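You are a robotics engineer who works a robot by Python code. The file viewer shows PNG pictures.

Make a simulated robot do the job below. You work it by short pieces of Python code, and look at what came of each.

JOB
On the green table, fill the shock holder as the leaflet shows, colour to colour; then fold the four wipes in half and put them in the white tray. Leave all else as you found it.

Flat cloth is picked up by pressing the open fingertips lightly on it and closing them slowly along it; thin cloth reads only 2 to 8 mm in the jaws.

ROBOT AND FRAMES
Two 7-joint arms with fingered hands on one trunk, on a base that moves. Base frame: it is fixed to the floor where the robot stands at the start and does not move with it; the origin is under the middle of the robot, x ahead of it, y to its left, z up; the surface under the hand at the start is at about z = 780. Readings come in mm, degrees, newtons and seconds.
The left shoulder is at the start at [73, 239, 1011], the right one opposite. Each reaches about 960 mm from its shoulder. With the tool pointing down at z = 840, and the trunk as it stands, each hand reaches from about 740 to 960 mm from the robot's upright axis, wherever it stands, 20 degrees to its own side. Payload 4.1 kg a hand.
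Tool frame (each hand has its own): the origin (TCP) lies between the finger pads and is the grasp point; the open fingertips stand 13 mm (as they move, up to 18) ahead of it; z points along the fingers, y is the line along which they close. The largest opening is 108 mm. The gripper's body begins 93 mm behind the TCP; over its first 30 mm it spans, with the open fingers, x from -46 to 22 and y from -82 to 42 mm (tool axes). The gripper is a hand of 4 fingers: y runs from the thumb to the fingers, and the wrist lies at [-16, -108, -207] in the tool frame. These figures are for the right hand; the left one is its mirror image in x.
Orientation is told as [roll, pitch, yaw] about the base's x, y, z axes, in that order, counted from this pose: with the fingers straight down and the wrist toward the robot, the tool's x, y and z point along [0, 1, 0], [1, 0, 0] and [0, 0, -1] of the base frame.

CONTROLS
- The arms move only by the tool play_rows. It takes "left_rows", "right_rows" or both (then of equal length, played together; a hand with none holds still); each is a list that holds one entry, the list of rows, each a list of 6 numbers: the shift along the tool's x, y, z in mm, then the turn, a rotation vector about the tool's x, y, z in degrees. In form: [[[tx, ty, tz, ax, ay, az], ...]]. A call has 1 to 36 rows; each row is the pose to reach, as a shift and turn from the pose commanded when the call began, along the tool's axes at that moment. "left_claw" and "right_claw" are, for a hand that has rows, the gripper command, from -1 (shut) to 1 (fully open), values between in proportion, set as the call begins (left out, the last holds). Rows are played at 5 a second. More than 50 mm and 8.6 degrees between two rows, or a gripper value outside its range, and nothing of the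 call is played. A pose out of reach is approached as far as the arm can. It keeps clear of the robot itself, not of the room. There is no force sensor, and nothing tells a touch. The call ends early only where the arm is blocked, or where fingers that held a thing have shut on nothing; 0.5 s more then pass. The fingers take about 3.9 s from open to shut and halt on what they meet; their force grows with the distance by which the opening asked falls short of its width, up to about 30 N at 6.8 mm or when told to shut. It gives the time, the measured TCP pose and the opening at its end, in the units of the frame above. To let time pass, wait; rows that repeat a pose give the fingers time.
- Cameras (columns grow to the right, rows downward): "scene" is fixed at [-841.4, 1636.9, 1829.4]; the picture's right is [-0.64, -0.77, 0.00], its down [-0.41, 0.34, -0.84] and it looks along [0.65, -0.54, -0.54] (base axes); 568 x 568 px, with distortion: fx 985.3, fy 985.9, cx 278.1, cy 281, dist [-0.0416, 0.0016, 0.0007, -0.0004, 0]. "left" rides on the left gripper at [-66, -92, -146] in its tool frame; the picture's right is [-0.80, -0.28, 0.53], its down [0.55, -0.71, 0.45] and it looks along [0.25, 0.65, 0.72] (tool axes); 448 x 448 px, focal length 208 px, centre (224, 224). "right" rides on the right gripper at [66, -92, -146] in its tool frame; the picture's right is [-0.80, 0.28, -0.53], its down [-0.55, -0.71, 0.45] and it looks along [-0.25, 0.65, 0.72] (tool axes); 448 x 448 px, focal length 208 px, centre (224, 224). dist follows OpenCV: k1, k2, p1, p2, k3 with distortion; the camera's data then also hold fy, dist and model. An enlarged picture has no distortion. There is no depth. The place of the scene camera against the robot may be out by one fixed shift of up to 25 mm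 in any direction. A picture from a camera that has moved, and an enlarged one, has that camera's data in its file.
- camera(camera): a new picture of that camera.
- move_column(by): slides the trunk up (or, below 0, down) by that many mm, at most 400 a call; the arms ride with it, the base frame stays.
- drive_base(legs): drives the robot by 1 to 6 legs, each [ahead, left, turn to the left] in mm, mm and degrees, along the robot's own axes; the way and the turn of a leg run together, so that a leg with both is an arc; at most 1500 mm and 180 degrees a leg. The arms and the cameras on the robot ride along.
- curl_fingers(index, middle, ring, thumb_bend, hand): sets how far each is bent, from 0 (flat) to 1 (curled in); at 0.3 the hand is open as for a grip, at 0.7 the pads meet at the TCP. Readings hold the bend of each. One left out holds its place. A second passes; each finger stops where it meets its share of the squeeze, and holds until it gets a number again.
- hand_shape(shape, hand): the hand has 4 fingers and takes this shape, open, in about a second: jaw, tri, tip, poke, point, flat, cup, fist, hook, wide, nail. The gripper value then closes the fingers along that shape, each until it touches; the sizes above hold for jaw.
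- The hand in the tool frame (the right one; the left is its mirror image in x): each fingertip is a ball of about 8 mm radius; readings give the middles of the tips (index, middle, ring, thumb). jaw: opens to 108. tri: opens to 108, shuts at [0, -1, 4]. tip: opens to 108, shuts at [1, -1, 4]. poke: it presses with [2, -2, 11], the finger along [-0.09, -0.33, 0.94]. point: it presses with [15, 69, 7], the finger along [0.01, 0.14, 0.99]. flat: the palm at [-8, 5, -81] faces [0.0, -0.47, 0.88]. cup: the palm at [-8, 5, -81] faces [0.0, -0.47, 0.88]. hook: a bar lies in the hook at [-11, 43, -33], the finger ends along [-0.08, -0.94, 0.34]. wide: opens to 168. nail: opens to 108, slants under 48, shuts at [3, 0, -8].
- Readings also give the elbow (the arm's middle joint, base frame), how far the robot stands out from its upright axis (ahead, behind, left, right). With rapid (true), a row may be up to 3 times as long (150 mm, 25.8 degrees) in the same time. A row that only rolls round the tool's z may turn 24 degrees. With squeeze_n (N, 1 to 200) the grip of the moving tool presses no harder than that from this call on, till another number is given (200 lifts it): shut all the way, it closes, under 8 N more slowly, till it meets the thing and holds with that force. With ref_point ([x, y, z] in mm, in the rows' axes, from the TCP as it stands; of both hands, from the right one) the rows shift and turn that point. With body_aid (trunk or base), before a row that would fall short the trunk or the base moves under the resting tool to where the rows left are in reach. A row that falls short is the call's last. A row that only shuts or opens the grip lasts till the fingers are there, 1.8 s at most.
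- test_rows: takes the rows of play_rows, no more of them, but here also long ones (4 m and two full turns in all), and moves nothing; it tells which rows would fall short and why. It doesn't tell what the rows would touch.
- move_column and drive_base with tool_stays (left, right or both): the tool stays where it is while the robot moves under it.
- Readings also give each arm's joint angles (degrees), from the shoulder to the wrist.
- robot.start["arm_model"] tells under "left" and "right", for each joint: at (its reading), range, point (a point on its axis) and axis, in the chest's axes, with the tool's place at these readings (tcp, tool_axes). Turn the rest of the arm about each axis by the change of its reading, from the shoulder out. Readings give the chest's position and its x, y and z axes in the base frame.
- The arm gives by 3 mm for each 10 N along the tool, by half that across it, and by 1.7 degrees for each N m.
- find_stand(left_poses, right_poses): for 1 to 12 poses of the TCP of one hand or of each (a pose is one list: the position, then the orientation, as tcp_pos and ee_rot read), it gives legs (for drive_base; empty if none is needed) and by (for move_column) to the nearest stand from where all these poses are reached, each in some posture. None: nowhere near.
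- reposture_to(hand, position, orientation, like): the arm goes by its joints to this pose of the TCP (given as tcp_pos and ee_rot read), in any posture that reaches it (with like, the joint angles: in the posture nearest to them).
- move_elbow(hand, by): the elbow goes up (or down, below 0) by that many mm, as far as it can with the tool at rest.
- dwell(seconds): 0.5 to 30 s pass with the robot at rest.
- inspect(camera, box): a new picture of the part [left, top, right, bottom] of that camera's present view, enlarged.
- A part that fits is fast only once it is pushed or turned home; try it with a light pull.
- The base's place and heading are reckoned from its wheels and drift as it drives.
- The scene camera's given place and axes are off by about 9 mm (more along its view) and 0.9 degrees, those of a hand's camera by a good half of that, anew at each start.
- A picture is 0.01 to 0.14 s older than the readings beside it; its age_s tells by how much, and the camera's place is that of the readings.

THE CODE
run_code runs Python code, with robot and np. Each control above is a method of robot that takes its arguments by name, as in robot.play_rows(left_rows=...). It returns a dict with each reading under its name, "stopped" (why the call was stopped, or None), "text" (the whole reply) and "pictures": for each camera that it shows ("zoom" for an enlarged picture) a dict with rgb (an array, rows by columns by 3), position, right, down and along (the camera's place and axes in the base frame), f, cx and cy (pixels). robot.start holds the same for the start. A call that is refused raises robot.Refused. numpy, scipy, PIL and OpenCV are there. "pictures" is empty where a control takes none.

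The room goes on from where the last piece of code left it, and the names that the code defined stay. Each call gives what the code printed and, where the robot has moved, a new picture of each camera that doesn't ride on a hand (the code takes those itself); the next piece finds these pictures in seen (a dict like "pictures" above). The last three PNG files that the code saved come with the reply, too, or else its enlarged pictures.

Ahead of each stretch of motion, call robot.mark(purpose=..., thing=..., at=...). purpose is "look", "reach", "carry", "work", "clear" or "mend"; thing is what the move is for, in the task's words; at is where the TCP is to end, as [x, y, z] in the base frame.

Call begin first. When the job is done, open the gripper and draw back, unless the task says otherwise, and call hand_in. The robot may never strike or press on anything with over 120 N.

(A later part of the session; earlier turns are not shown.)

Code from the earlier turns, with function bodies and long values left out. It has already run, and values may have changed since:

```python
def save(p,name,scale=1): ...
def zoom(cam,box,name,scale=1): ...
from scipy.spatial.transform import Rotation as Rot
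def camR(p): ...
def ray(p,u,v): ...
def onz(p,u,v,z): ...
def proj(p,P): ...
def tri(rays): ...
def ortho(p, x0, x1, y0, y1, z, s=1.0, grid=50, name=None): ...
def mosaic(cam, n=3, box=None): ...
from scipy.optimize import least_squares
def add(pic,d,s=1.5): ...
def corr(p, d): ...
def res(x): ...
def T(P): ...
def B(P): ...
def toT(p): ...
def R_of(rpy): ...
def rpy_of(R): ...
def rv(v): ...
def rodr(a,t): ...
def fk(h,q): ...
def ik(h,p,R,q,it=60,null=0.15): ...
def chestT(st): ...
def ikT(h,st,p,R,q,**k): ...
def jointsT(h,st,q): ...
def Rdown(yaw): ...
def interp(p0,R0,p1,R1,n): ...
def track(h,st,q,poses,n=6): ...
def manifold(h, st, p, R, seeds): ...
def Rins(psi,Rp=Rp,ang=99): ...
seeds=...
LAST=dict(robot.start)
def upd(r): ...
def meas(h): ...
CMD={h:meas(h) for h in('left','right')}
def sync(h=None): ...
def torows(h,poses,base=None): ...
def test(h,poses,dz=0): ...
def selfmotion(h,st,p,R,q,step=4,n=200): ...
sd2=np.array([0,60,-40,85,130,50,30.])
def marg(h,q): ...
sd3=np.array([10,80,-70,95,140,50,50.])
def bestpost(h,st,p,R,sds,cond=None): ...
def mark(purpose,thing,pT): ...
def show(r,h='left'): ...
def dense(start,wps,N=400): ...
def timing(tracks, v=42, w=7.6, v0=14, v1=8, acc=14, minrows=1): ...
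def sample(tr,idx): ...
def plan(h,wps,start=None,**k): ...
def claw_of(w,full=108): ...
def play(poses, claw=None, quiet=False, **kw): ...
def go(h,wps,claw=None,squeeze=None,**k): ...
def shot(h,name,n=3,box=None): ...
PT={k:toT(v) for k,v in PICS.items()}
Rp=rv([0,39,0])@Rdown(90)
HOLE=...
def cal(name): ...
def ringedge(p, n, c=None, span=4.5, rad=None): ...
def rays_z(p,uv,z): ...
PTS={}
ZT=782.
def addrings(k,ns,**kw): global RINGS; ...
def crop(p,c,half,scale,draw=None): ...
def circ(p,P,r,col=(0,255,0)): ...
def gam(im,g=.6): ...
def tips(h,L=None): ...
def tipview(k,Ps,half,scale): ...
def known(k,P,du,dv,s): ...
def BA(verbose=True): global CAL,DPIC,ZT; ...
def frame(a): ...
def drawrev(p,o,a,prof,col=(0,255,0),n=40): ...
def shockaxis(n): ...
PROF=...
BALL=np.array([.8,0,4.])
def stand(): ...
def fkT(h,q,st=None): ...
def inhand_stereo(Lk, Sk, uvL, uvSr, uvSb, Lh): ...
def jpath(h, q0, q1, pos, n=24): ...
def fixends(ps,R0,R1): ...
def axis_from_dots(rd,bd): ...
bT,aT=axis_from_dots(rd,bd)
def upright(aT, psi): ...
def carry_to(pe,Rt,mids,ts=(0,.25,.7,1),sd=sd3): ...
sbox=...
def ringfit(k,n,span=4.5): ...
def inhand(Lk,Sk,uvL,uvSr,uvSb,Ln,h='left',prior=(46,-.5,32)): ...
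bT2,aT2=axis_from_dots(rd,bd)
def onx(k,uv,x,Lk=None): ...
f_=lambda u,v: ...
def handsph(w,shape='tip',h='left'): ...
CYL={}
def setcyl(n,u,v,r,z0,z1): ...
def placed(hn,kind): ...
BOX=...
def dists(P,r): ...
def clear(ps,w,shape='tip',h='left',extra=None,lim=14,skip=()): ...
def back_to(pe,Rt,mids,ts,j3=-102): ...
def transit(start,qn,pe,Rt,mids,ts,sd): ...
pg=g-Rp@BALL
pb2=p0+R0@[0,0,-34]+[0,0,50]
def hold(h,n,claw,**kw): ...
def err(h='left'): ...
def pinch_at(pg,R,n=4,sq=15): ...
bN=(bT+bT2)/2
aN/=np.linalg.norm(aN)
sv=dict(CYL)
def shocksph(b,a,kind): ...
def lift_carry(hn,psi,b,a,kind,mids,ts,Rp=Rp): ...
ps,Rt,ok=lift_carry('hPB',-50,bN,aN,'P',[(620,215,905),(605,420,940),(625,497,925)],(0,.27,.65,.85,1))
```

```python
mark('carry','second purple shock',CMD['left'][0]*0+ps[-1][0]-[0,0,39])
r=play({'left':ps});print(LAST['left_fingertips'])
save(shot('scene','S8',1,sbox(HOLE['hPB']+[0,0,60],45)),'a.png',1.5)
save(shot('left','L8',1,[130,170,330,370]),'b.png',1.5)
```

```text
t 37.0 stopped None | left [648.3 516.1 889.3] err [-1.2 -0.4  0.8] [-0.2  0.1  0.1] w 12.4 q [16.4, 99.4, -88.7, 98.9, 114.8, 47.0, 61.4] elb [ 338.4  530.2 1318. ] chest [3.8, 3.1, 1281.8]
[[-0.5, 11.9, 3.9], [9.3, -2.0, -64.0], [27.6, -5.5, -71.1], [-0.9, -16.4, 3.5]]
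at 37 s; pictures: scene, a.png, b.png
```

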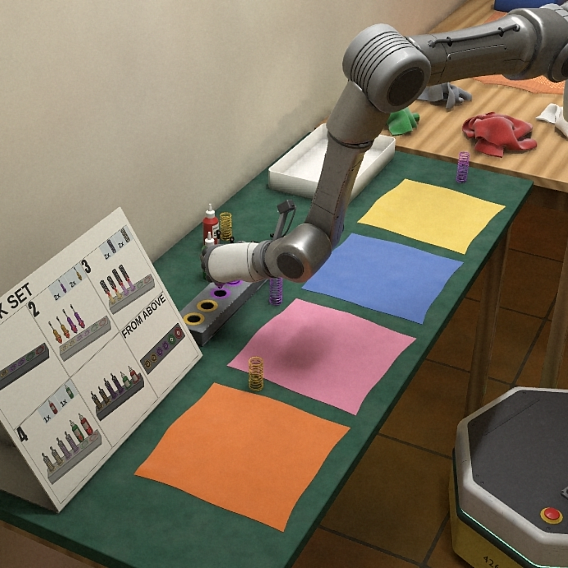

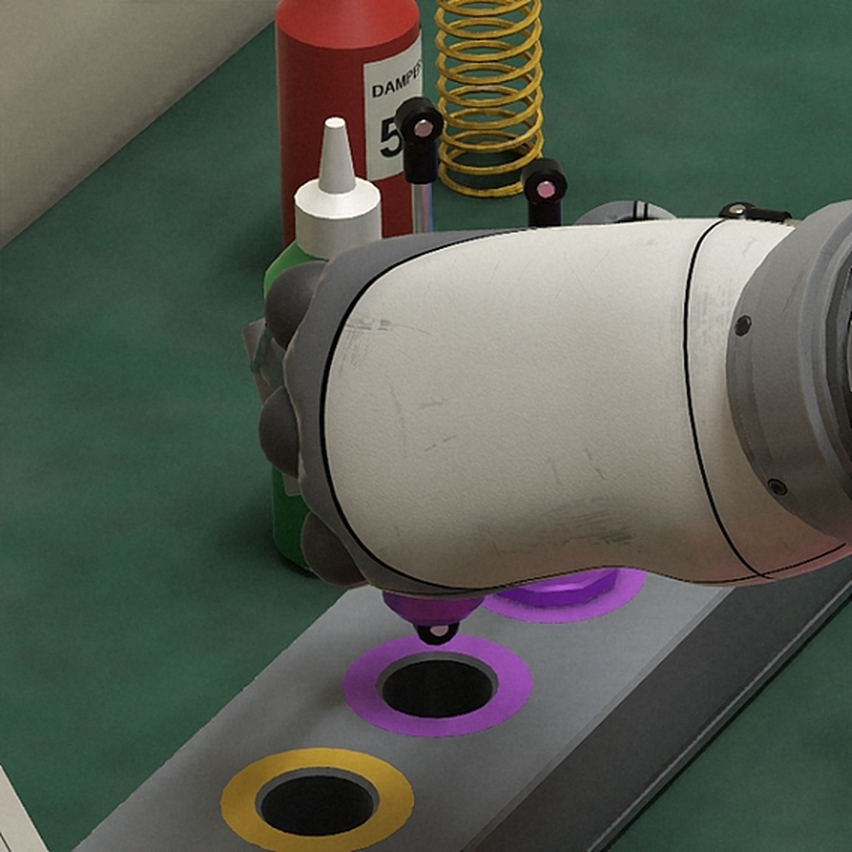

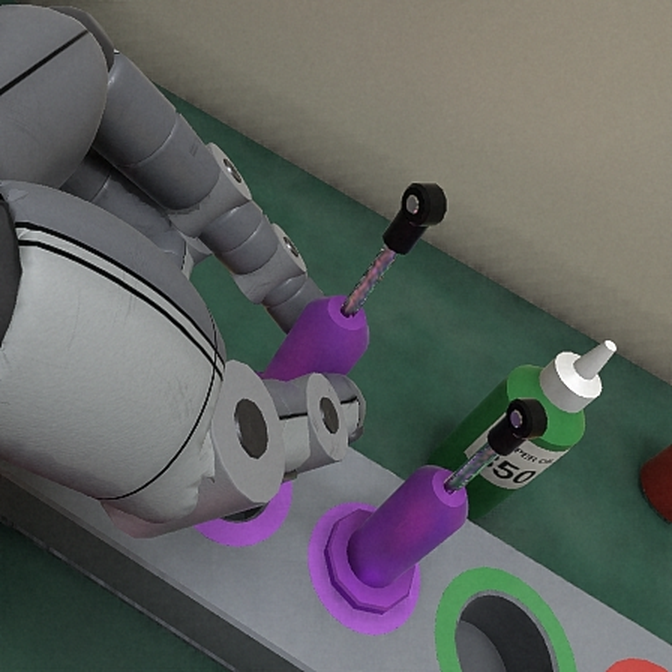

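```python
def fitshock(Lk,Sk,obs,kind,b0,a0):
    Ln,top=(113.6,75.5) if kind=='P' else (99.5,61.5);p,R=PT[Lk]['tool'];cams={'L':cal(Lk),'S':cal(Sk)}
    def pts(x):
        b=x[:3];a=a0+np.cross(x[3:6]/100,a0);a/=np.linalg.norm(a);up=np.cross(a,[0,1.,0]);up/=np.linalg.norm(up);up*=-np.sign(up[2])
        up=up+np.cross(a,up)*x[6]/10;up/=np.linalg.norm(up)
        return dict(r=b+a*Ln+2.3*up,b=b+2.5*up,t=b+a*top),b,a
    def f(x):
        P,b,a=pts(x);r=[(proj(cams[k[0]],p+R@P[k[1]])[0]-np.array(uv))/(1. if k[1]!='t' else 1.5) for k,uv in obs.items()]
        return np.r_[np.ravel(r),(x[:3]-b0)/4,x[3:6]/5,x[6]/2]
    s=least_squares(f,np.r_[b0,0,0,0,0]);P,b,a=pts(s.x);print('res',s.fun[:2*len(obs)],'in hand',b,a.round(3).tolist())
    return b,a
b,a=fitshock('L8','S8',dict(Lr=(412.5/1.5,204/1.5),Lt=(351/1.5,311/1.5),Sr=(423/1.5,128/1.5),Sb=(439/1.5,630/1.5)),'P',bN,aN)
p,R=meas('left');print('bottom eye',p+R@b-HOLE['hPB'],'axis',(R@a).round(3).tolist(),ringfit('L8','hPA'),ringfit('S8','hPB'))
```

```text
res [ 1.  -0.2 -1.9  0.8 -0.2  0.6 -0.1 -0.7] in hand [48.  -0.7 33.5] [-0.844, -0.009, -0.536]
bottom eye [-0.9  1.4 16.1] axis [0.021, -0.025, 0.999] ([-0.19, -0.31, 0.02], 41) ([0.12, -0.06, 0.02], 46)
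at 37 s; pictures: none, as the robot has not moved
```

```python
def insert(hn,b,a,depth=20.5,first=8,dxy=(0,0)):
    p,R=meas('left');pc,Rc=CMD['left'];aw=R@a;w=np.cross(aw,[0,0,1.]);dR=Rot.from_rotvec(w).as_matrix()
    Rn=dR@Rc;base=HOLE[hn]+[dxy[0],dxy[1],0]-dR@R@b-(p-pc)
    r=go('left',[(base+[0,0,first],Rn),(base+[0,0,-depth],Rn)],v=7,v0=5,v1=4,acc=3)
    p,R=meas('left');print('bottom eye',p+R@b-HOLE[hn],LAST['left_fingertips'][0],LAST['left_fingertips'][3])
insert('hPB',b,a)
save(shot('left','L9',1,[130,170,330,370]),'b.png',1.5)
```

```text
t 38.7 stopped None | left [648.1 515.9 853. ] err [-1.  -0.6  1.2] [0.2 0.  0.1] w 12.4 q [14.3, 93.4, -88.5, 93.2, 112.9, 50.2, 63.4] elb [ 344.3  528.7 1278. ] chest [3.8, 3.2, 1281.8]
bottom eye [  0.3   0.2 -20.1] [-0.5, 11.9, 3.9] [-0.9, -16.4, 3.5]
at 39 s; pictures: scene, b.png
```

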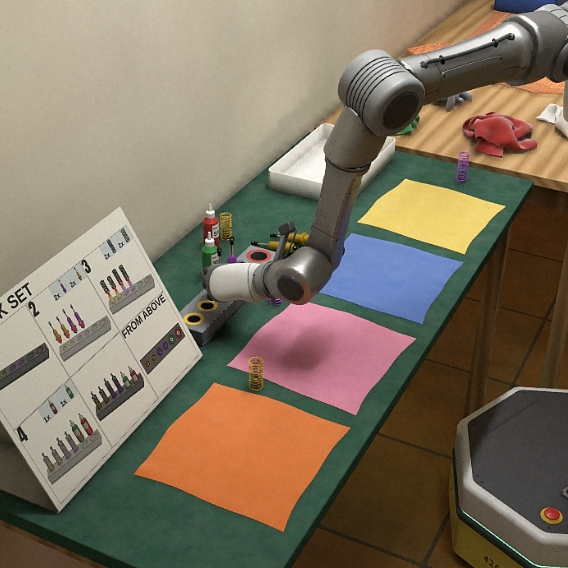

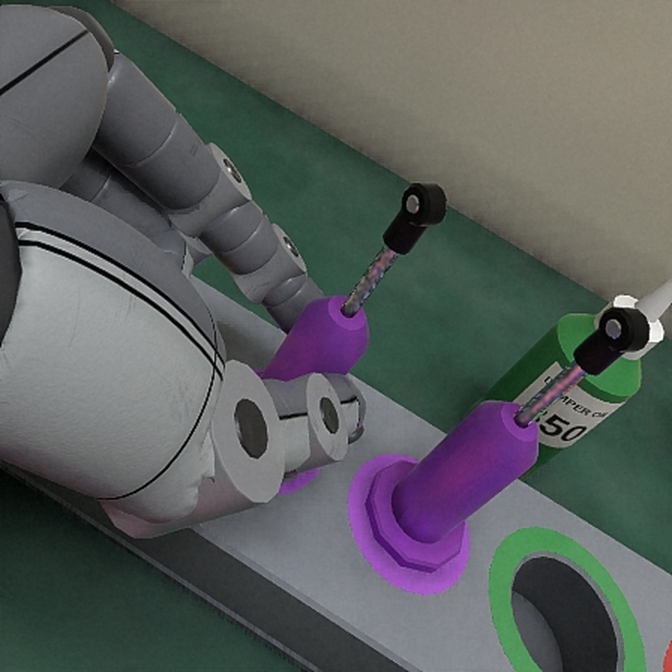

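```python
placed('hPB','P')
def release_and_reach(n,s,mids,ts,Rp=Rp,w=34):
    o,a,L=shockaxis(n);g=o+a*s;g[2]+=1.2;pg=g-Rp@BALL;print('grasp',g,a.round(3).tolist())
    p0,R0=CMD['left'];pb=p0+R0@[0,0,-28]+[0,0,12];pb2=p0+R0@[0,0,-40]+[0,0,42]
    qb,_=ikT('left',stand(),pb2,R0,np.array(LAST['left_joint angles']),null=0)
    wp,qs=transit((pb2,R0),qb,pg+[-4,0,55],Rp,mids,ts,seeds[0])
    ps=plan('left',[(pb,R0),(pb2,R0)]+wp+[(pg+[0,0,18],Rp)],v0=8,v1=10)
    print(len(ps),clear(ps+[(pg,Rp)],w,lim=18));t=test('left',ps+[(pg,Rp)]);print(t[:150])
    return ps,pg,'short' not in t
ps,pg,ok=release_and_reach('Y1',46,[(600,480,945),(620,320,900)],(0,.3,.78,1))
S_=cal('S0');print('leaf foot',onz(S_,603,1052,ZT+2),onz(S_,597,1059,ZT))
# the leaflet's right edge as the hand camera saw it from behind
o1,d1=ray(cal('L1'),163,0);_,d2=ray(cal('L1'),500,300);n_=np.cross(d1,d2)
for uv in((359,616),(480,833),(603,1052)):
    o,d=ray(S_,*uv);print(o+d*((o1-o)@n_)/(d@n_))
```

```text
grasp [654.2 274.6 792.5] [0.989, 0.006, -0.151]
21 {'hPBb': (5.9, 0, [1, -24, 3]), 'hPBr': (10.6, 0, [1, -24, 3]), 'wall': (15.8, 20, [16, -108, -207]), 'holder': (12.8, 21, [-4, 32, -28]), 'table': (1.7, 21, [-1, 24, 4])}
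every row is in reach
left fingertips at the last pose, as now bent (base frame): [[487.0, 523.0, 792.0], [525.0, 524.0, 852.0], [517.0, 517.0, 868.0]
leaf foot [602.2 658.5 782.3] [603.2 663.8 780.3]
[ 748.3  666.7 1044.8]
[677.1 663.8 918.4]
[601.3 659.8 783.5]
at 39 s; pictures: scene
```

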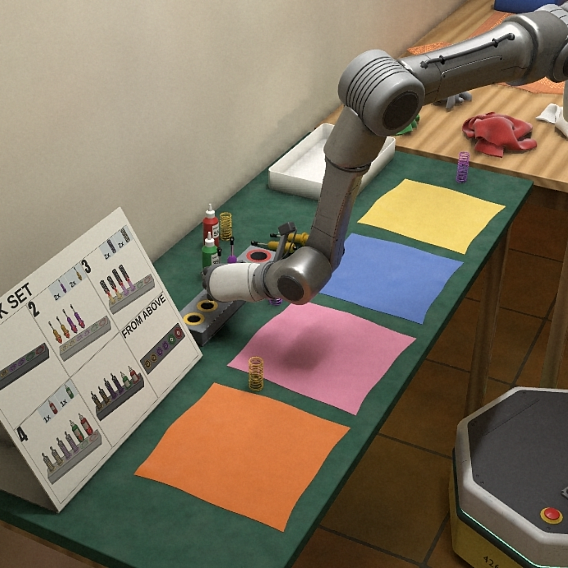

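```python
LEAF0=np.array([600,660,781.]);LEAFd=np.array([147,0,262.]);LEAFL=np.linalg.norm(LEAFd);LEAFd/=LEAFL
def dists(P,r):
    D={'table':P[:,2]-ZT-r,'wall':847-P[:,0]-r}
    for n,(u,v,rr,z0,z1) in CYL.items():
        a=np.hypot(P[:,0]-u,P[:,1]-v)-rr;b=np.maximum(P[:,2]-z1,z0-P[:,2]);D[n]=np.where((a<0)&(b<0),np.maximum(a,b),np.hypot(np.maximum(a,0),np.maximum(b,0)))-r
    for n,(lo,hi) in BOX.items(): D[n]=np.linalg.norm(np.maximum(np.maximum(np.array(lo)-P,P-np.array(hi)),0),axis=1)-r
    s=np.clip((P-LEAF0)@LEAFd,0,LEAFL);Q=LEAF0+np.outer(s,LEAFd);Q[:,1]=np.clip(P[:,1],660,1082);D['leaflet']=np.linalg.norm(P-Q,axis=1)-r
    return D
mark('clear','second purple shock',ps[3][0])
r=hold('left',2,claw_of(34))
mark('reach','yellow shock',pg)
r=play({'left':ps})
save(shot('scene','S10',1,sbox(np.array([650,400,840.]),65)),'a.png',1.3)
p=shot('left','L10',1,[170,190,330,350]);q=cal('L10');q=dict(q,rgb=q['rgb'].copy());o,a,L=shockaxis('Y1');drawrev(q,o,a,PROF['Y'][3:]+[(99.5,4)]);save(q,'b.png',1.4)
```

```text
t 40.6 stopped None | left [648.3 516.  853.2] err [-0.8 -0.6  1.4] [0.2 0.  0.1] w 33.5 q [14.4, 93.4, -88.5, 93.2, 112.9, 50.2, 63.3] elb [ 344.3  528.7 1278. ] chest [3.8, 3.1, 1281.8]
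t 45.2 stopped None | left [656.2 274.5 814. ] err [-1.2 -0.2  0.9] [-0.   0.2  0.2] w 33.4 q [58.7, 54.6, -93.0, 68.1, 90.6, -103.4, 126.0] elb [ 526.7  300.5 1191. ] chest [5.8, 2.3, 1281.7]
at 45 s; pictures: scene, a.png, b.png
```

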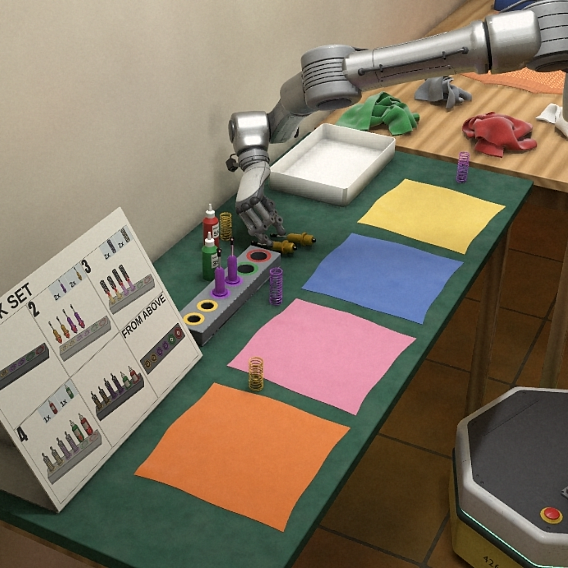

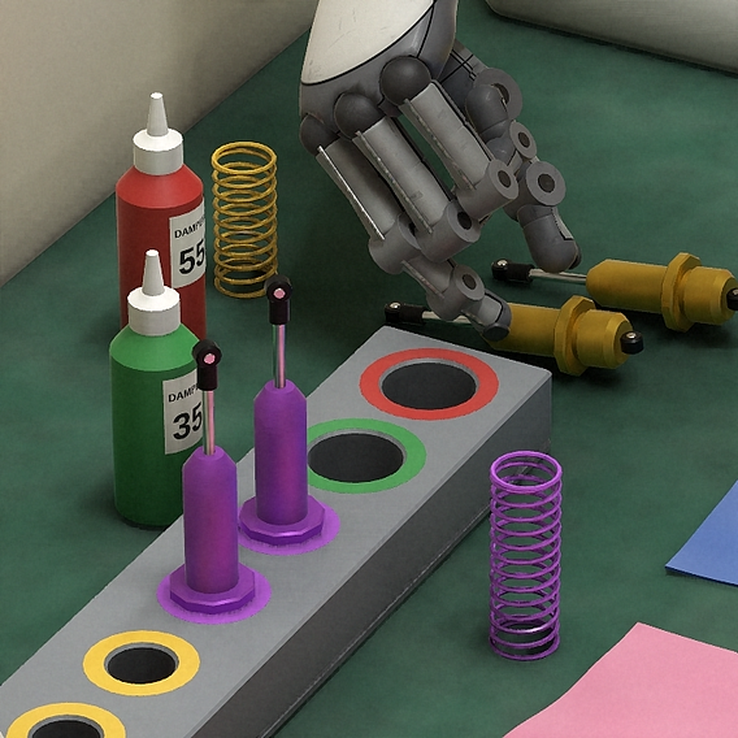

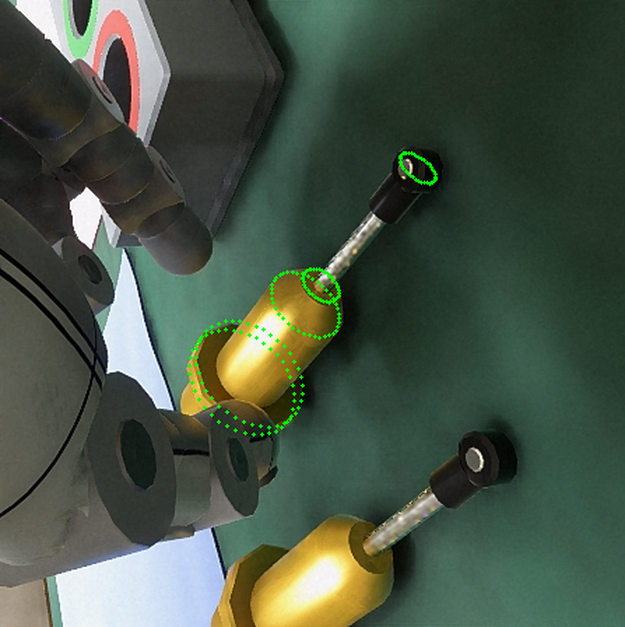

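```python
pinch_at(pg,Rp)
def nominal(n,s,Rp=Rp):
    o,a,L=shockaxis(n);aT_=Rp.T@a;aT_=rv([0,-1.5,0])@aT_;aT_[1]=-.01;aT_/=np.linalg.norm(aT_)
    return np.array([.8,-1.2,3.6])-aT_*(s+.5),aT_
bY,aY=nominal('Y1',46);print(bY,aY.round(3).tolist())
ps,Rt,ok=lift_carry('hYA',-42,bY,aY,'Y',[(610,335,905),(598,470,935),(622,550,915)],(0,.27,.65,.85,1))
```

```text
t 46.1 stopped None | left [657.4 274.  794.8] err [-1.1 -0.8  0.6] [-0.1  0.1  0.2] w 33.4 q [57.3, 52.1, -93.0, 64.0, 89.6, -102.1, 124.5] elb [ 525.5  290.2 1176. ] chest [5.9, 1.9, 1281.6]
t 48.4 stopped None | left [657.6 273.8 795.3] err [-0.8 -0.9  1.1] [-0.1 -0.   0.2] w 13.6 q [57.3, 52.2, -93.0, 64.1, 89.6, -102.1, 124.5] elb [ 524.5  290.6 1176. ] chest [5.8, 1.9, 1281.6]
[-1.4, 11.5, 4.0] [-0.1, -16.1, 3.4]
[40.3 -0.7 28.1] [-0.85, -0.01, -0.527]
21 {'holder': (11.9, 18, [40, -1, 28])} [ 17.  96. -93.  92. 119.  51.  67.]
every row is in reach
left fingertips at the last pose, as now bent (base frame): [[377.0, 784.0, 840.0], [315.0, 789.0, 866.0], [298.0, 792.0, 856.0], [368.0, 759.0, 840.0]]
at 48 s; pictures: scene
```

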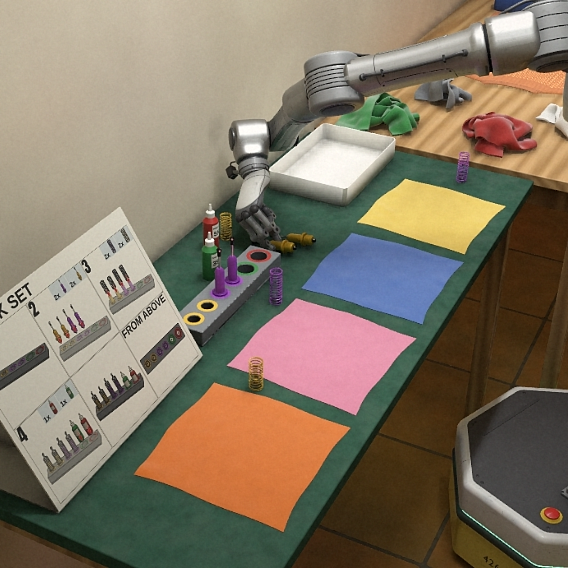

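```python
mark('carry','yellow shock',ps[-1][0]-[0,0,39])
r=play({'left':ps});print(LAST['left_fingertips'])
save(shot('scene','S11',1,sbox(HOLE['hYA']+[0,0,55],45)),'a.png',1.5)
save(shot('left','L11',1,[130,170,330,370]),'b.png',1.5)
```

```text
t 53.4 stopped None | left [647.2 564.4 881.6] err [-1.6 -0.1  1. ] [ 0.2  0.2 -0.1] w 13.6 q [8.4, 97.3, -81.8, 93.9, 119.1, 48.7, 64.5] elb [ 331.5  534.3 1301. ] chest [3.7, 3.2, 1281.0]
[[-1.4, 11.5, 4.0], [9.5, -3.5, -63.0], [27.1, -4.1, -70.6], [-0.1, -16.1, 3.4]]
at 53 s; pictures: scene, a.png, b.png
```

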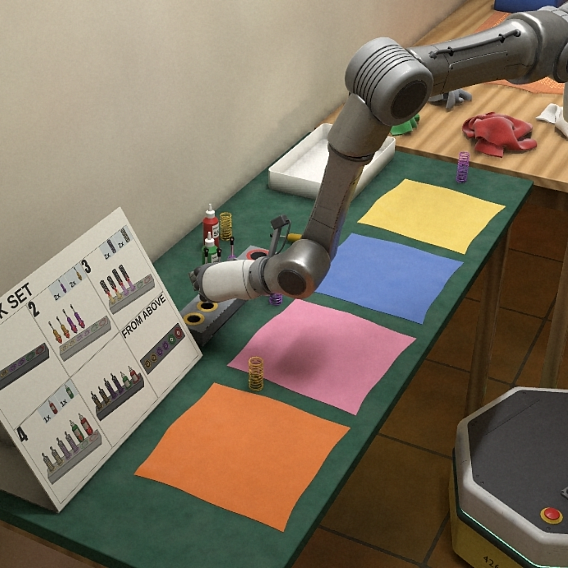

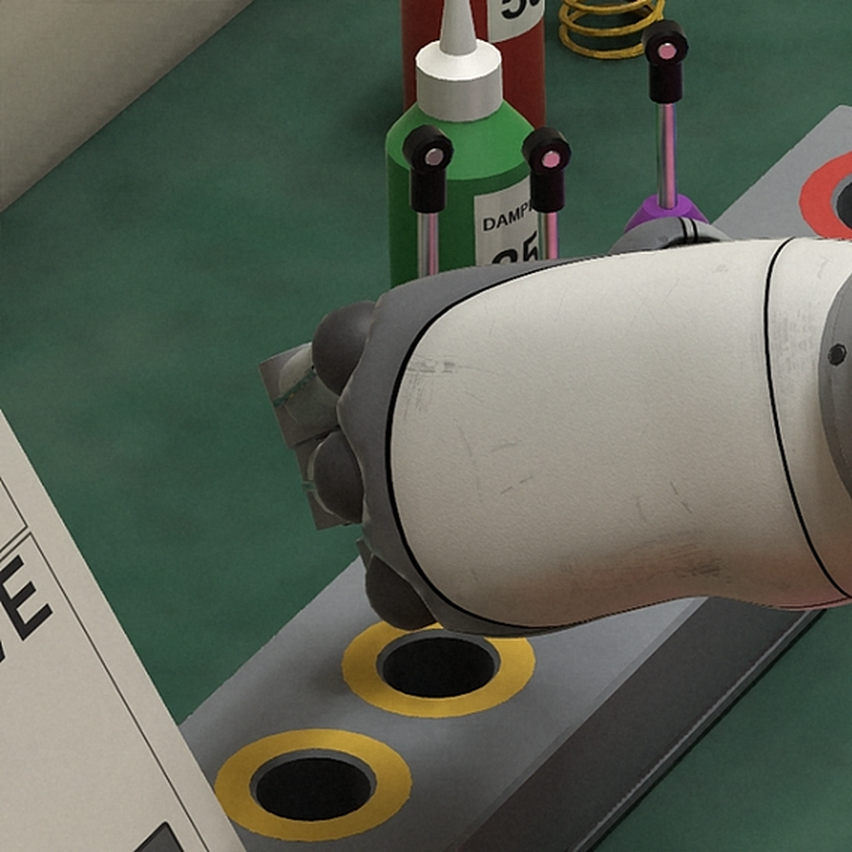

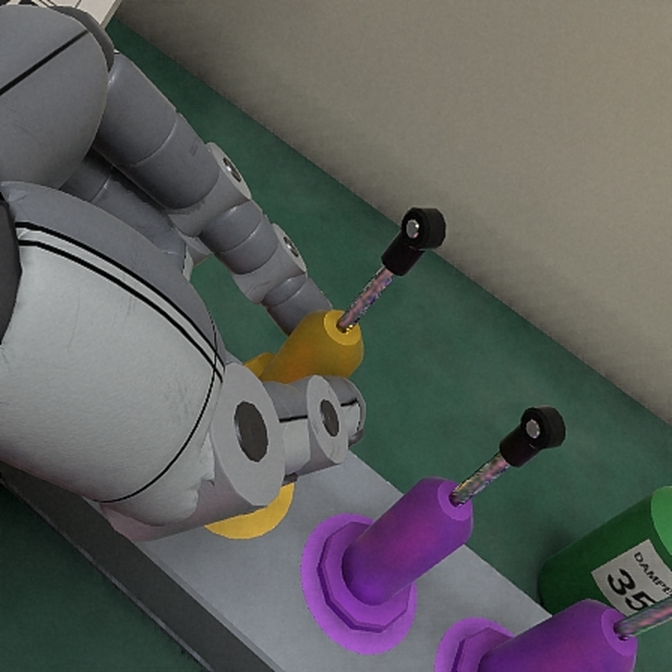

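```python
def fitshock(Lk,Sk,obs,kind,b0,a0,lines=()):
    Ln,top=(113.6,75.5) if kind=='P' else (99.5,61.5);p,R=PT[Lk]['tool'];cams={'L':cal(Lk),'S':cal(Sk)}
    def pts(x):
        b=x[:3];a=a0+np.cross(x[3:6]/100,a0);a/=np.linalg.norm(a);up=np.cross(a,[0,1.,0]);up/=np.linalg.norm(up);up*=-np.sign(up[2])
        up=up+np.cross(a,up)*x[6]/10;up/=np.linalg.norm(up)
        return dict(r=b+a*Ln+2.3*up,b=b+2.5*up,t=b+a*top),b,a
    def f(x):
        P,b,a=pts(x);r=[(proj(cams[k[0]],p+R@P[k[1]])[0]-np.array(uv))/(1. if k[1]!='t' else 1.5) for k,uv in obs.items()]
        e=[]
        for k,uv in lines:
            A,B_=proj(cams[k],[p+R@b,p+R@(b+100*a)]);t=(B_-A)/np.linalg.norm(B_-A);e.append((uv[0]-A[0])*t[1]-(uv[1]-A[1])*t[0])
        g=np.array([.8,-1.2,3.6])-b;g=g-a*(g@a)
        return np.r_[np.ravel(r),e,g/.7,(x[:3]-b0)/5,x[3:6]/5,x[6]/2]
    s=least_squares(f,np.r_[b0,0,0,0,0]);P,b,a=pts(s.x);print('res',s.fun[:2*len(obs)+len(lines)+3],'in hand',b,a.round(3).tolist())
    return b,a
b,a=fitshock('L11','S11',dict(Lr=(412.5/1.5,229/1.5),Lt=(342/1.5,326/1.5),Sr=(433/1.5,157/1.5)),'Y',bY,aY,[('S',(428.5/1.5,270/1.5))])
p,R=meas('left');print('bottom eye',p+R@b-HOLE['hYA'],'axis',(R@a).round(3).tolist(),ringfit('L11','hPB'))
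```

```text
res [ 0.5 -0.6 -0.3  0.2  0.2  0.5  0.2  0.2 -0.1 -0.4] in hand [40.8  1.  27.8] [-0.858, -0.046, -0.512]
bottom eye [ 0.3  2.1 17.7] axis [-0.008, -0.043, 0.999] ([-0.51, -0.73, 0.02], 37)
at 53 s; pictures: none, as the robot has not moved
```

```python
insert('hYA',b,a,dxy=(-.3,-.3))
save(shot('left','L12',1,[130,170,330,370]),'b.png',1.5)
```

```text
t 55.1 stopped None | left [647.3 564.  843.2] err [-1.2 -0.2  0.8] [ 0.   0.1 -0. ] w 13.6 q [7.2, 91.4, -81.4, 87.6, 115.7, 48.8, 69.0] elb [ 333.3  533.5 1261. ] chest [3.8, 3.3, 1281.0]
bottom eye [  0.2  -0.6 -20.6] [-1.4, 11.5, 4.0] [-0.1, -16.1, 3.4]
at 55 s; pictures: scene, b.png
```

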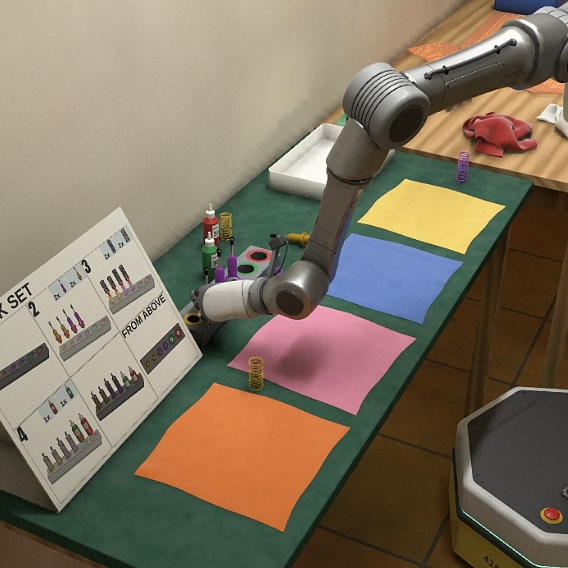

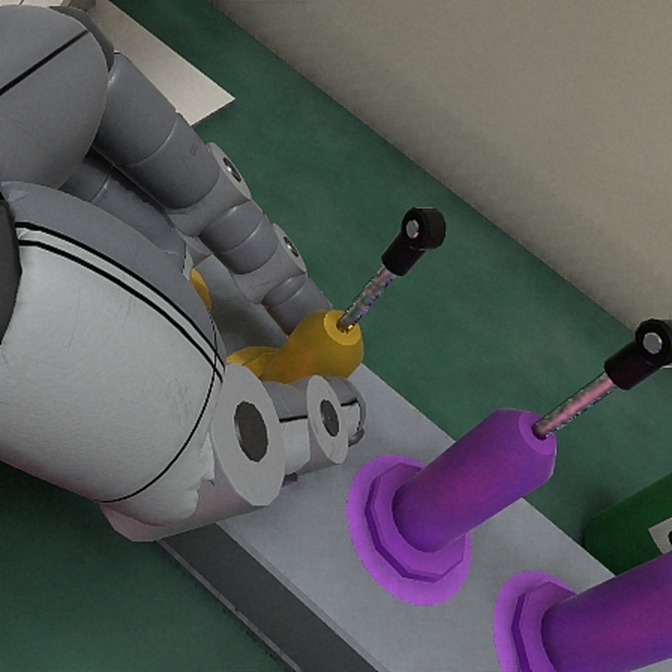

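```python
placed('hYA','Y')
for tau_ in(33,39,46):
    Rq=rv([0,tau_,0])@Rdown(90);b_,a_=nominal('Y2',47,Rq)
    for psi in(-28,-24,-20,-16):
        R=upright(a_,psi);p=HOLE['hYB']+[0,0,-20]-R@b_
        bp=bestpost('left',stand(),p,R,[sd3,sd2],lambda q:q[5]>20 and q[2]<-80)
        bh=bestpost('left',stand(),p+[0,0,40],R,[sd3,sd2],lambda q:q[5]>20 and q[2]<-80)
        print(tau_,psi,clear([(p,R)],14,lim=14).get('leaflet'),{k:v[0] for k,v in clear([(p,R)],26,lim=12).items()},None if bp[1] is None else bp[1].round(0),None if bh[1] is None else bh[1][4].round(0))
```

```text
33 -28 (3.4, 0, [9, 25, -33]) {'leaflet': 2.5} [  7.  89. -81.  85. 131.  53.  66.] 132.0
33 -24 (6.1, 0, [9, 25, -33]) {'holder': 11.4, 'leaflet': 4.0} [  9.  89. -82.  87. 138.  54.  62.] 139.0
33 -20 (9.0, 0, [9, 25, -33]) {'hYAb': 11.8, 'holder': 11.3, 'leaflet': 5.9} [ 11.  89. -83.  88. 144.  56.  59.] 145.0
33 -16 (11.8, 0, [-4, 25, -28]) {'hYAb': 11.1, 'holder': 11.7, 'leaflet': 8.0} [ 12.  90. -82.  89. 150.  57.  56.] 151.0
39 -28 (4.5, 0, [9, 25, -33]) {'leaflet': 3.3} [  9.  92. -81.  87. 136.  48.  59.] 137.0
39 -24 (7.1, 0, [9, 25, -33]) {'leaflet': 4.6} [ 11.  92. -82.  89. 142.  49.  55.] 144.0
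39 -20 (9.9, 0, [9, 25, -33]) {'hYAb': 11.8, 'leaflet': 6.3} [ 13.  92. -83.  90. 149.  50.  52.] 150.0
39 -16 (12.1, 0, [-4, 25, -28]) {'hYAb': 11.1, 'leaflet': 8.2} [ 15.  92. -83.  91. 155.  52.  49.] 156.0
46 -28 (5.5, 0, [9, 25, -33]) {'leaflet': 4.4} [  35.   93. -112.   89.  142.   47.   58.] 142.0
46 -24 (8.1, 0, [9, 25, -33]) {'leaflet': 5.3} [  38.   92. -114.   90.  149.   48.   55.] 149.0
46 -20 (10.7, 0, [-4, 25, -28]) {'hYAb': 11.7, 'leaflet': 6.7} [  45.   91. -123.   90.  155.   50.   56.] 156.0
46 -16 (12.3, 0, [-4, 25, -28]) {'hYAb': 11.0, 'leaflet': 8.4} None None
at 55 s; pictures: none, as the robot has not moved
```

```python
ps,pg,ok=release_and_reach('Y2',47,[(590,510,940),(600,290,905)],(0,.3,.78,1),w=32)
cl=clear(ps[2:],32,lim=9);print(cl)
if ok and not cl:
    mark('clear','yellow shock',ps[3][0])
    r=hold('left',2,claw_of(32))
    mark('reach','second yellow shock',pg)
    r=play({'left':ps})
    save(shot('scene','S13',1,sbox(np.array([650,520,850.]),60)),'a.png',1.2)
    p=shot('left','L13',1,[170,190,330,350]);q=cal('L13');q=dict(q,rgb=q['rgb'].copy());o,a,L=shockaxis('Y2');drawrev(q,o,a,PROF['Y'][3:]+[(99.5,4)]);save(q,'b.png',1.2)
```

```text
grasp [634.3 227.4 792.2] [0.991, 0.005, -0.137]
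22 {'hYAb': (4.9, 0, [1, -24, 3]), 'hYAr': (9.6, 0, [1, -24, 3]), 'table': (1.4, 22, [-1, 24, 4])}
every row is in reach
left fingertips at the last pose, as now bent (base frame): [[488.0, 470.0, 792.0], [525.0, 471.0, 851.0], [517.0, 467.0, 868.0]
{}
t 57.0 stopped None | left [647.4 564.1 843.6] err [-1.1 -0.1  1.2] [ 0.   0.1 -0. ] w 34.1 q [7.2, 91.4, -81.4, 87.7, 115.8, 48.8, 69.0] elb [ 333.3  533.5 1261. ] chest [3.7, 3.2, 1281.0]
t 61.9 stopped None | left [636.6 227.  814.2] err [-0.8 -0.4  1.4] [0.1 0.2 0. ] w 34.0 q [62.0, 52.9, -96.6, 73.5, 95.1, -102.6, 133.0] elb [ 534.4  283.1 1201. ] chest [6.0, 1.8, 1281.8]
at 62 s; pictures: scene, a.png, b.png
```

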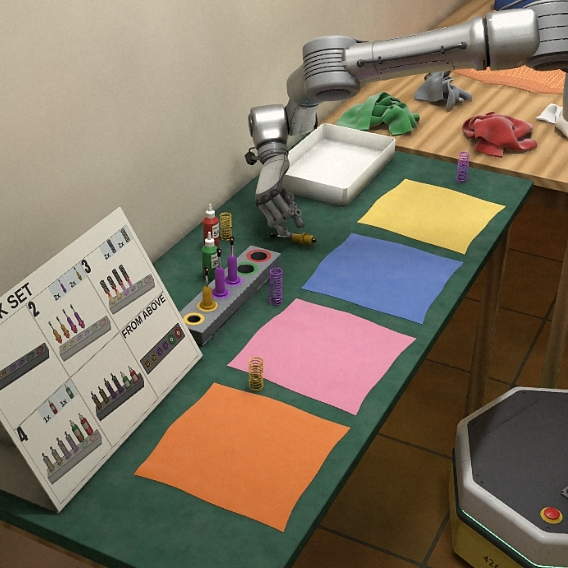

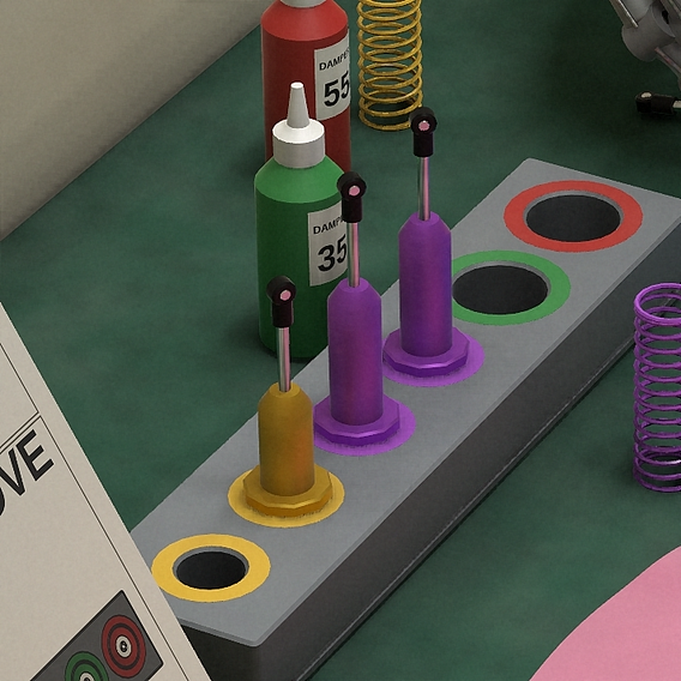

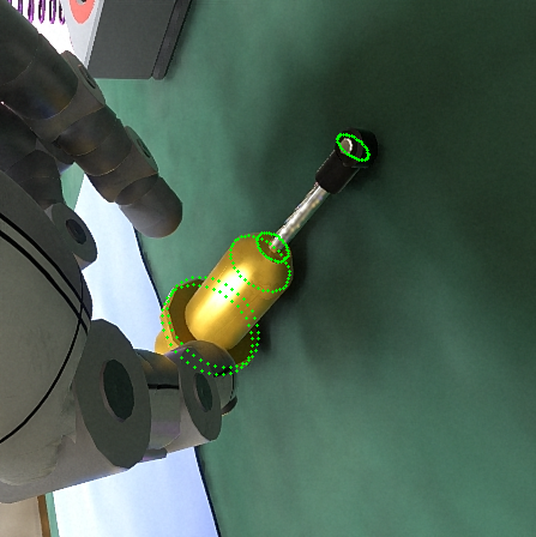

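```python
pinch_at(pg,Rp)
bY,aY=nominal('Y2',47);print(bY,aY.round(3).tolist())
ps,Rt,ok=lift_carry('hYB',-19,bY,aY,'Y',[(605,310,905),(590,490,935),(615,597,912)],(0,.27,.65,.85,1))
```

```text
t 62.8 stopped None | left [637.2 227.2 794.2] err [-1.  -0.6  0.8] [ 0.1 -0.   0. ] w 34.0 q [60.3, 50.7, -96.5, 70.0, 94.0, -101.4, 131.8] elb [ 532.6  274.  1185. ] chest [5.8, 1.8, 1281.8]
t 65.3 stopped None | left [637.2 227.2 794.4] err [-1.  -0.6  1. ] [ 0. -0.  0.] w 13.3 q [60.4, 50.8, -96.5, 70.1, 94.0, -101.4, 131.8] elb [ 531.7  274.4 1186. ] chest [5.9, 1.7, 1281.8]
[-0.6, 10.8, 4.2] [0.5, -16.1, 2.7]
[40.8 -0.7 29.2] [-0.842, -0.01, -0.539]
23 {'holder': (11.9, 20, [41, -1, 29]), 'leaflet': (18.8, 20, [-1, 21, -15])} [ 24.  97. -95.  95. 151.  51.  53.]
every row is in reach
left fingertips at the last pose, as now bent (base frame): [[354.0, 829.0, 841.0], [293.0, 810.0, 869.0], [278.0, 806.0, 858.0], [354.0, 802.0, 841.0]]
at 65 s; pictures: scene
```

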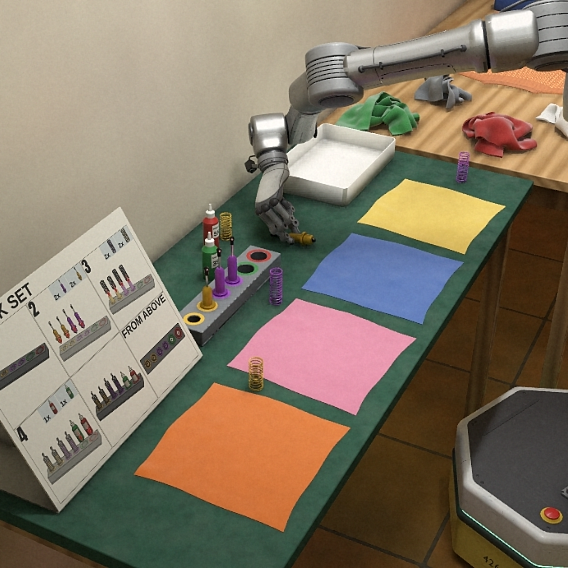

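```python
mark('carry','second yellow shock',ps[-1][0]-[0,0,39])
r=play({'left':ps});print(LAST['left_fingertips'])
save(shot('scene','S14',1,sbox(HOLE['hYB']+[0,0,55],45)),'a.png',1.5)
save(shot('left','L14',1,[130,170,330,370]),'b.png',1.5)
```

```text
t 70.5 stopped None | left [646.5 611.2 882.9] err [-1.4 -0.6  1.3] [ 0.2  0.1 -0.2] w 13.4 q [9.4, 98.1, -76.3, 96.1, 152.1, 49.4, 48.6] elb [ 335.1  532.7 1308. ] chest [3.8, 3.1, 1281.8]
[[-0.6, 10.8, 4.2], [9.0, -2.6, -62.3], [26.9, -4.7, -70.8], [0.5, -16.1, 2.7]]
at 71 s; pictures: scene, a.png, b.png
```

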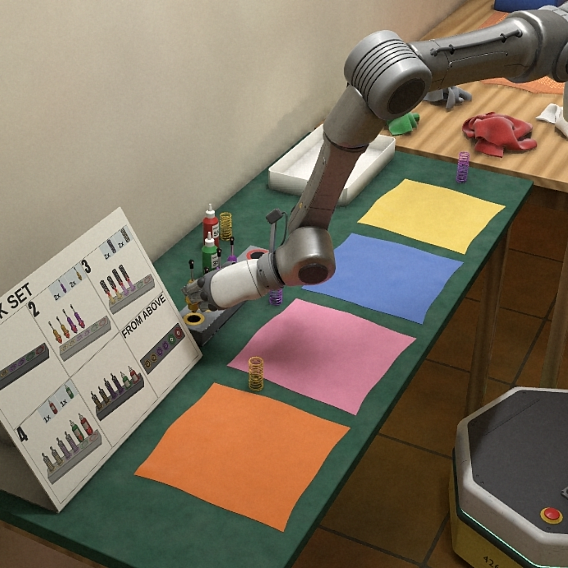

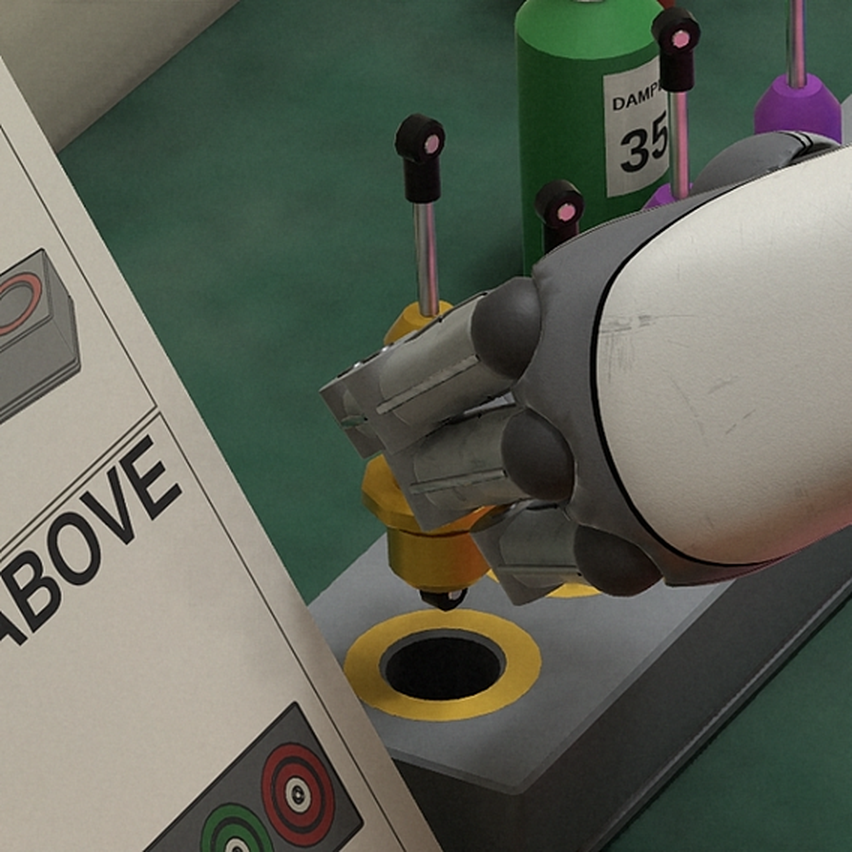

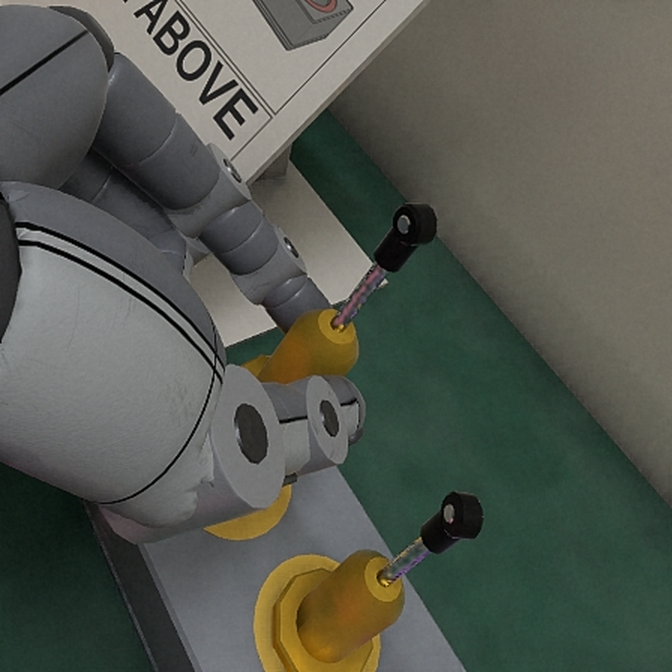

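```python
b,a=fitshock('L14','S14',dict(Lr=(403.5/1.5,224/1.5),Lt=(336/1.5,324/1.5),Sr=(431/1.5,144/1.5),St=(429/1.5,313/1.5),Sb=(455/1.5,594/1.5)),'Y',bY,aY,[('S',(438/1.5,560/1.5))])
p,R=meas('left');print('bottom eye',p+R@b-HOLE['hYB'],'axis',(R@a).round(3).tolist(),ringfit('L14','hYA'))
print('leaflet frame corner',tri([ray(cal('L14'),273/1.5,116/1.5),ray(cal('S14'),160/1.5,412/1.5)]))
o1,d1=ray(cal('L14'),250/1.5,180/1.5);_,d2=ray(cal('L14'),422/1.5,0);n_=np.cross(d1,d2)
for uv in((100,240),(300,600)):
    o,d=ray(cal('S14'),uv[0]/1.5,uv[1]/1.5);print(o+d*((o1-o)@n_)/(d@n_))
```

```text
res [ 1.3 -0.4  0.1  0.1  0.2  0.9  0.3  1.2 -1.8 -0.8  1.8 -0.5 -0.5  0.9] in hand [40.9  0.3 27.2] [-0.854, -0.025, -0.52]
bottom eye [-1.5  1.6 19.1] axis [0.019, -0.026, 1.0] ([-0.45, -0.73, -0.07], 23)
leaflet frame corner (array([667.2, 673.6, 904.6]), [0.038772983472751314, 0.038772983472856855])
[684.  665.2 932.6]
[645.1 663.7 863.6]
at 71 s; pictures: none, as the robot has not moved
```

```python
insert('hYB',b,a,dxy=(-.3,-.4))
save(shot('left','L15',1,[130,170,330,370]),'b.png',1.2)
placed('hYB','Y')
def simtrack(h,ps,q=None,it=6):
    q=np.array(LAST[h+'_joint angles'] if q is None else q,float);st=stand();out=[]
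    c,Rc=chestT(st)
    for p,R in ps:
        q,e=ik(h,Rc.T@(p-c),Rc.T@R,q,it=it,null=0);out.append(np.r_[q,e])
    return np.array(out)
qn=np.array(LAST['left_joint angles'])
for nm_,p in dict(ys2=(478,693,830),YB=(649,609,880),ps1=(565,446,845),PA=(649,465,900),ys1=(771,276,830),ps2=(412,-222,845),gb=(720,429,850),hR=(649,360,850)).items():
    for yaw in(-100,-60,-20,20):
        L=selfmotion('left',stand(),np.array(p,float),Rdown(yaw),np.array([20,70,-75,80,90,30,20.]),step=8,n=50)
        if not L: print(nm_,yaw,None);continue
        q=min(L,key=lambda q:abs(q[2]+75));print(nm_,yaw,q.round(0),end=' | ')
    print()
```

```text
t 72.2 stopped None | left [647.1 610.7 842.9] err [-1.1 -0.3  0.9] [ 0.1 -0.  -0. ] w 13.0 q [7.9, 91.9, -75.8, 90.4, 148.7, 50.3, 51.8] elb [ 337.9  531.5 1267. ] chest [3.8, 3.2, 1281.7]
bottom eye [  0.   -0.2 -20.8] [-0.6, 10.8, 4.2] [0.5, -16.1, 2.7]
ys2 -100 None
ys2 -60 [-11.  84. -76.  38.  25.  74.  37.] | ys2 -20 [-18.  98. -75.  75.  64.  44.  34.] | ys2 20 [ -5. 104. -78.  93. 128.  24.   7.] | 
YB -100 None
YB -60 [ 14.  81. -75.  27.   3.  74.  59.] | YB -20 [  7.  99. -77.  73.  39.  28.  62.] | YB 20 None

ps1 -100 [ 15.  93. -74.  71. -15.  59.  41.] | ps1 -60 [  7. 101. -76.  94.  25.  29.  38.] | ps1 -20 [ 20. 106. -77. 110. 157.  10. -55.] | ps1 20 None

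PA -100 [ 28.  88. -78.  51. -20.  76.  46.] | PA -60 [ 15.  99. -74.  76.   3.  42.  63.] | PA -20 [  87.  103. -138.   97.  162.   -3.  -56.] | PA 20 None

ys1 -100 [ 45.  57. -73.  21. -36.  79.  58.] | ys1 -60 [ 37.  74. -76.  59. -25.  36.  92.] | ys1 -20 None
ys1 20 None

ps2 -100 [ 107.   13. -135.  112.  161.   24.  -46.] | ps2 -60 None
ps2 -20 [  13.    1.  -36.  116.  163.   97. -141.] | ps2 20 [  10.  -14.  -35.  109.  134.  112. -119.] | 
gb -100 [ 38.  63. -77.  10. -27.  92.  43.] | gb -60 [ 26.  84. -76.  57.  -7.  46.  72.] | gb -20 [  67.   90. -118.   85.  159.   -2.  -48.] | gb 20 None

hR -100 [ 30.  84. -76.  64. -25.  61.  55.] | hR -60 [ 19.  93. -73.  86.  -4.  26.  70.] | hR -20 [  86.   89. -142.  105.  162.   17.  -46.] | hR 20 None
at 72 s; pictures: scene, b.png
```

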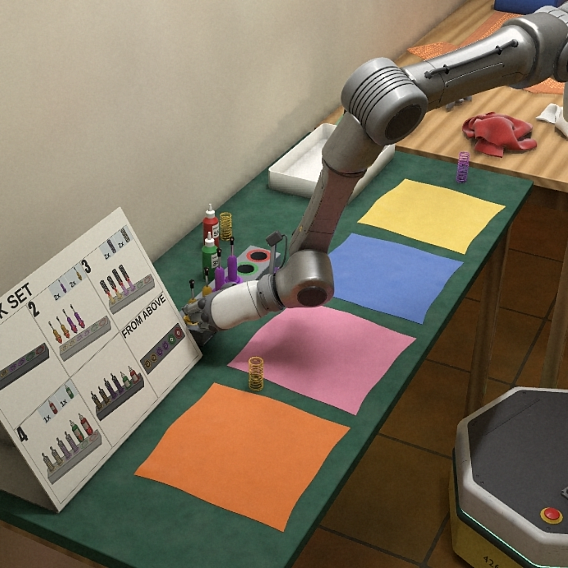

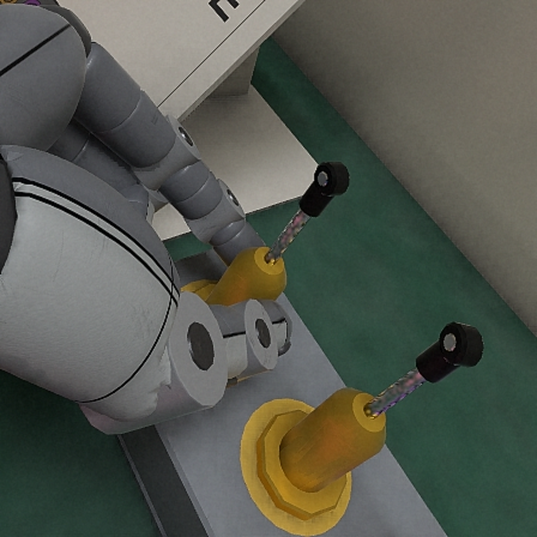

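```python
TG=dict(ys2=(478,693,830),YB=(649,609,880),ps1=(565,446,845),PB=(649,513,900),PA=(649,465,900),ys1=(771,276,830),ps2=(412,-222,845),gb=(720,429,850),rb=(776,328,850),hR=(649,360,850))
for nm_,p in TG.items():
    for yaw in(-45,-15,15,45):
        L=selfmotion('left',stand(),np.array(p,float),Rdown(yaw),np.array([20,60,-30,100,40,-60,50.]),step=8,n=50)
        L=[q for q in L if q[5]<0]
        if not L: print(nm_,yaw,None,end=' | ');continue
        q=min(L,key=lambda q:abs(q[2]+70));q2=min(L,key=lambda q:abs(q[2]+15));print(nm_,yaw,q[[2,4,5,6]].round().astype(int),q2[[2,4,5,6]].round().astype(int),end=' | ')
    print()
```

```text
ys2 -45 None | ys2 -15 None | ys2 15 [ 1 14  0 83] [ 1 14  0 83] | ys2 45 [-23 -21 -17 169] [-15  -9 -19 150] | 
YB -45 [-47 161 -54 -90] [-13 136 -56 -78] | YB -15 [-44 162 -22 -62] [-16 136 -22 -42] | YB 15 [-36 -10   0 133] [-13  42 -16  72] | YB 45 [-70  29 -28 127] [-13  36 -44  98] | 
ps1 -45 None | ps1 -15 [-15 -34  -3 124] [-15 -34  -3 124] | ps1 15 [-73 -17 -33 145] [-16   4 -38 108] | ps1 45 [-70  14 -56 144] [-15  17 -69 114] | 
PB -45 [-47 161 -35 -80] [-14 140 -37 -66] | PB -15 [-21  54   0  47] [-14  69  -5  30] | PB 15 [-69  -5 -15 136] [-15  23 -24  98] | PB 45 [-68  30 -44 128] [-16  33 -56 109] | 
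PA -45 [-71 162 -27 -78] [-16 135 -29 -57] | PA -15 [-25   7   0  93] [-16  38  -8  60] | PA 15 [-72   5 -24 126] [-14  25 -35  93] | PA 45 [-70  30 -52 129] [-13  31 -68 105] | 
ys1 -45 [-68  96 -20 -15] [-16  73 -49 -20] | ys1 -15 [-68  33 -26  68] [-15  39 -52  27] | ys1 15 [-68  26 -51  98] [-14  16 -69  58] | ys1 45 [-71  35 -73 120] [-14   5 -88  81] | 
ps2 -45 [-69   1 -86  61] [-36 -22 -80   4] | ps2 -15 [ -71   -7 -105   85] [-42 -41 -85  41] | ps2 15 [ -54  -33 -112   85] [ -43  -50 -100   72] | ps2 45 None | 
gb -45 [-71 148 -28 -67] [-15 103 -43 -42] | gb -15 [-70  21  -3  81] [-16  59 -32  22] | gb 15 [-71  21 -30 106] [-17  31 -49  68] | gb 45 [-68  34 -57 120] [-13  22 -76  87] | 
rb -45 [-71 118 -24 -36] [-16  83 -49 -27] | rb -15 [-68  41 -21  60] [-14  47 -49  23] | rb 15 [-68  30 -45  96] [-13  23 -65  58] | rb 45 [-69  37 -68 116] [-15  13 -85  82] | 
hR -45 [-68 102  -7 -20] [-17  85 -27 -15] | hR -15 [-71 -14 -13 116] [-15  35 -34  48] | hR 15 [-70  10 -44 118] [-13  20 -61  76] | hR 45 [-69  27 -69 131] [-16  16 -86  98] |
at 72 s; pictures: none, as the robot has not moved
```

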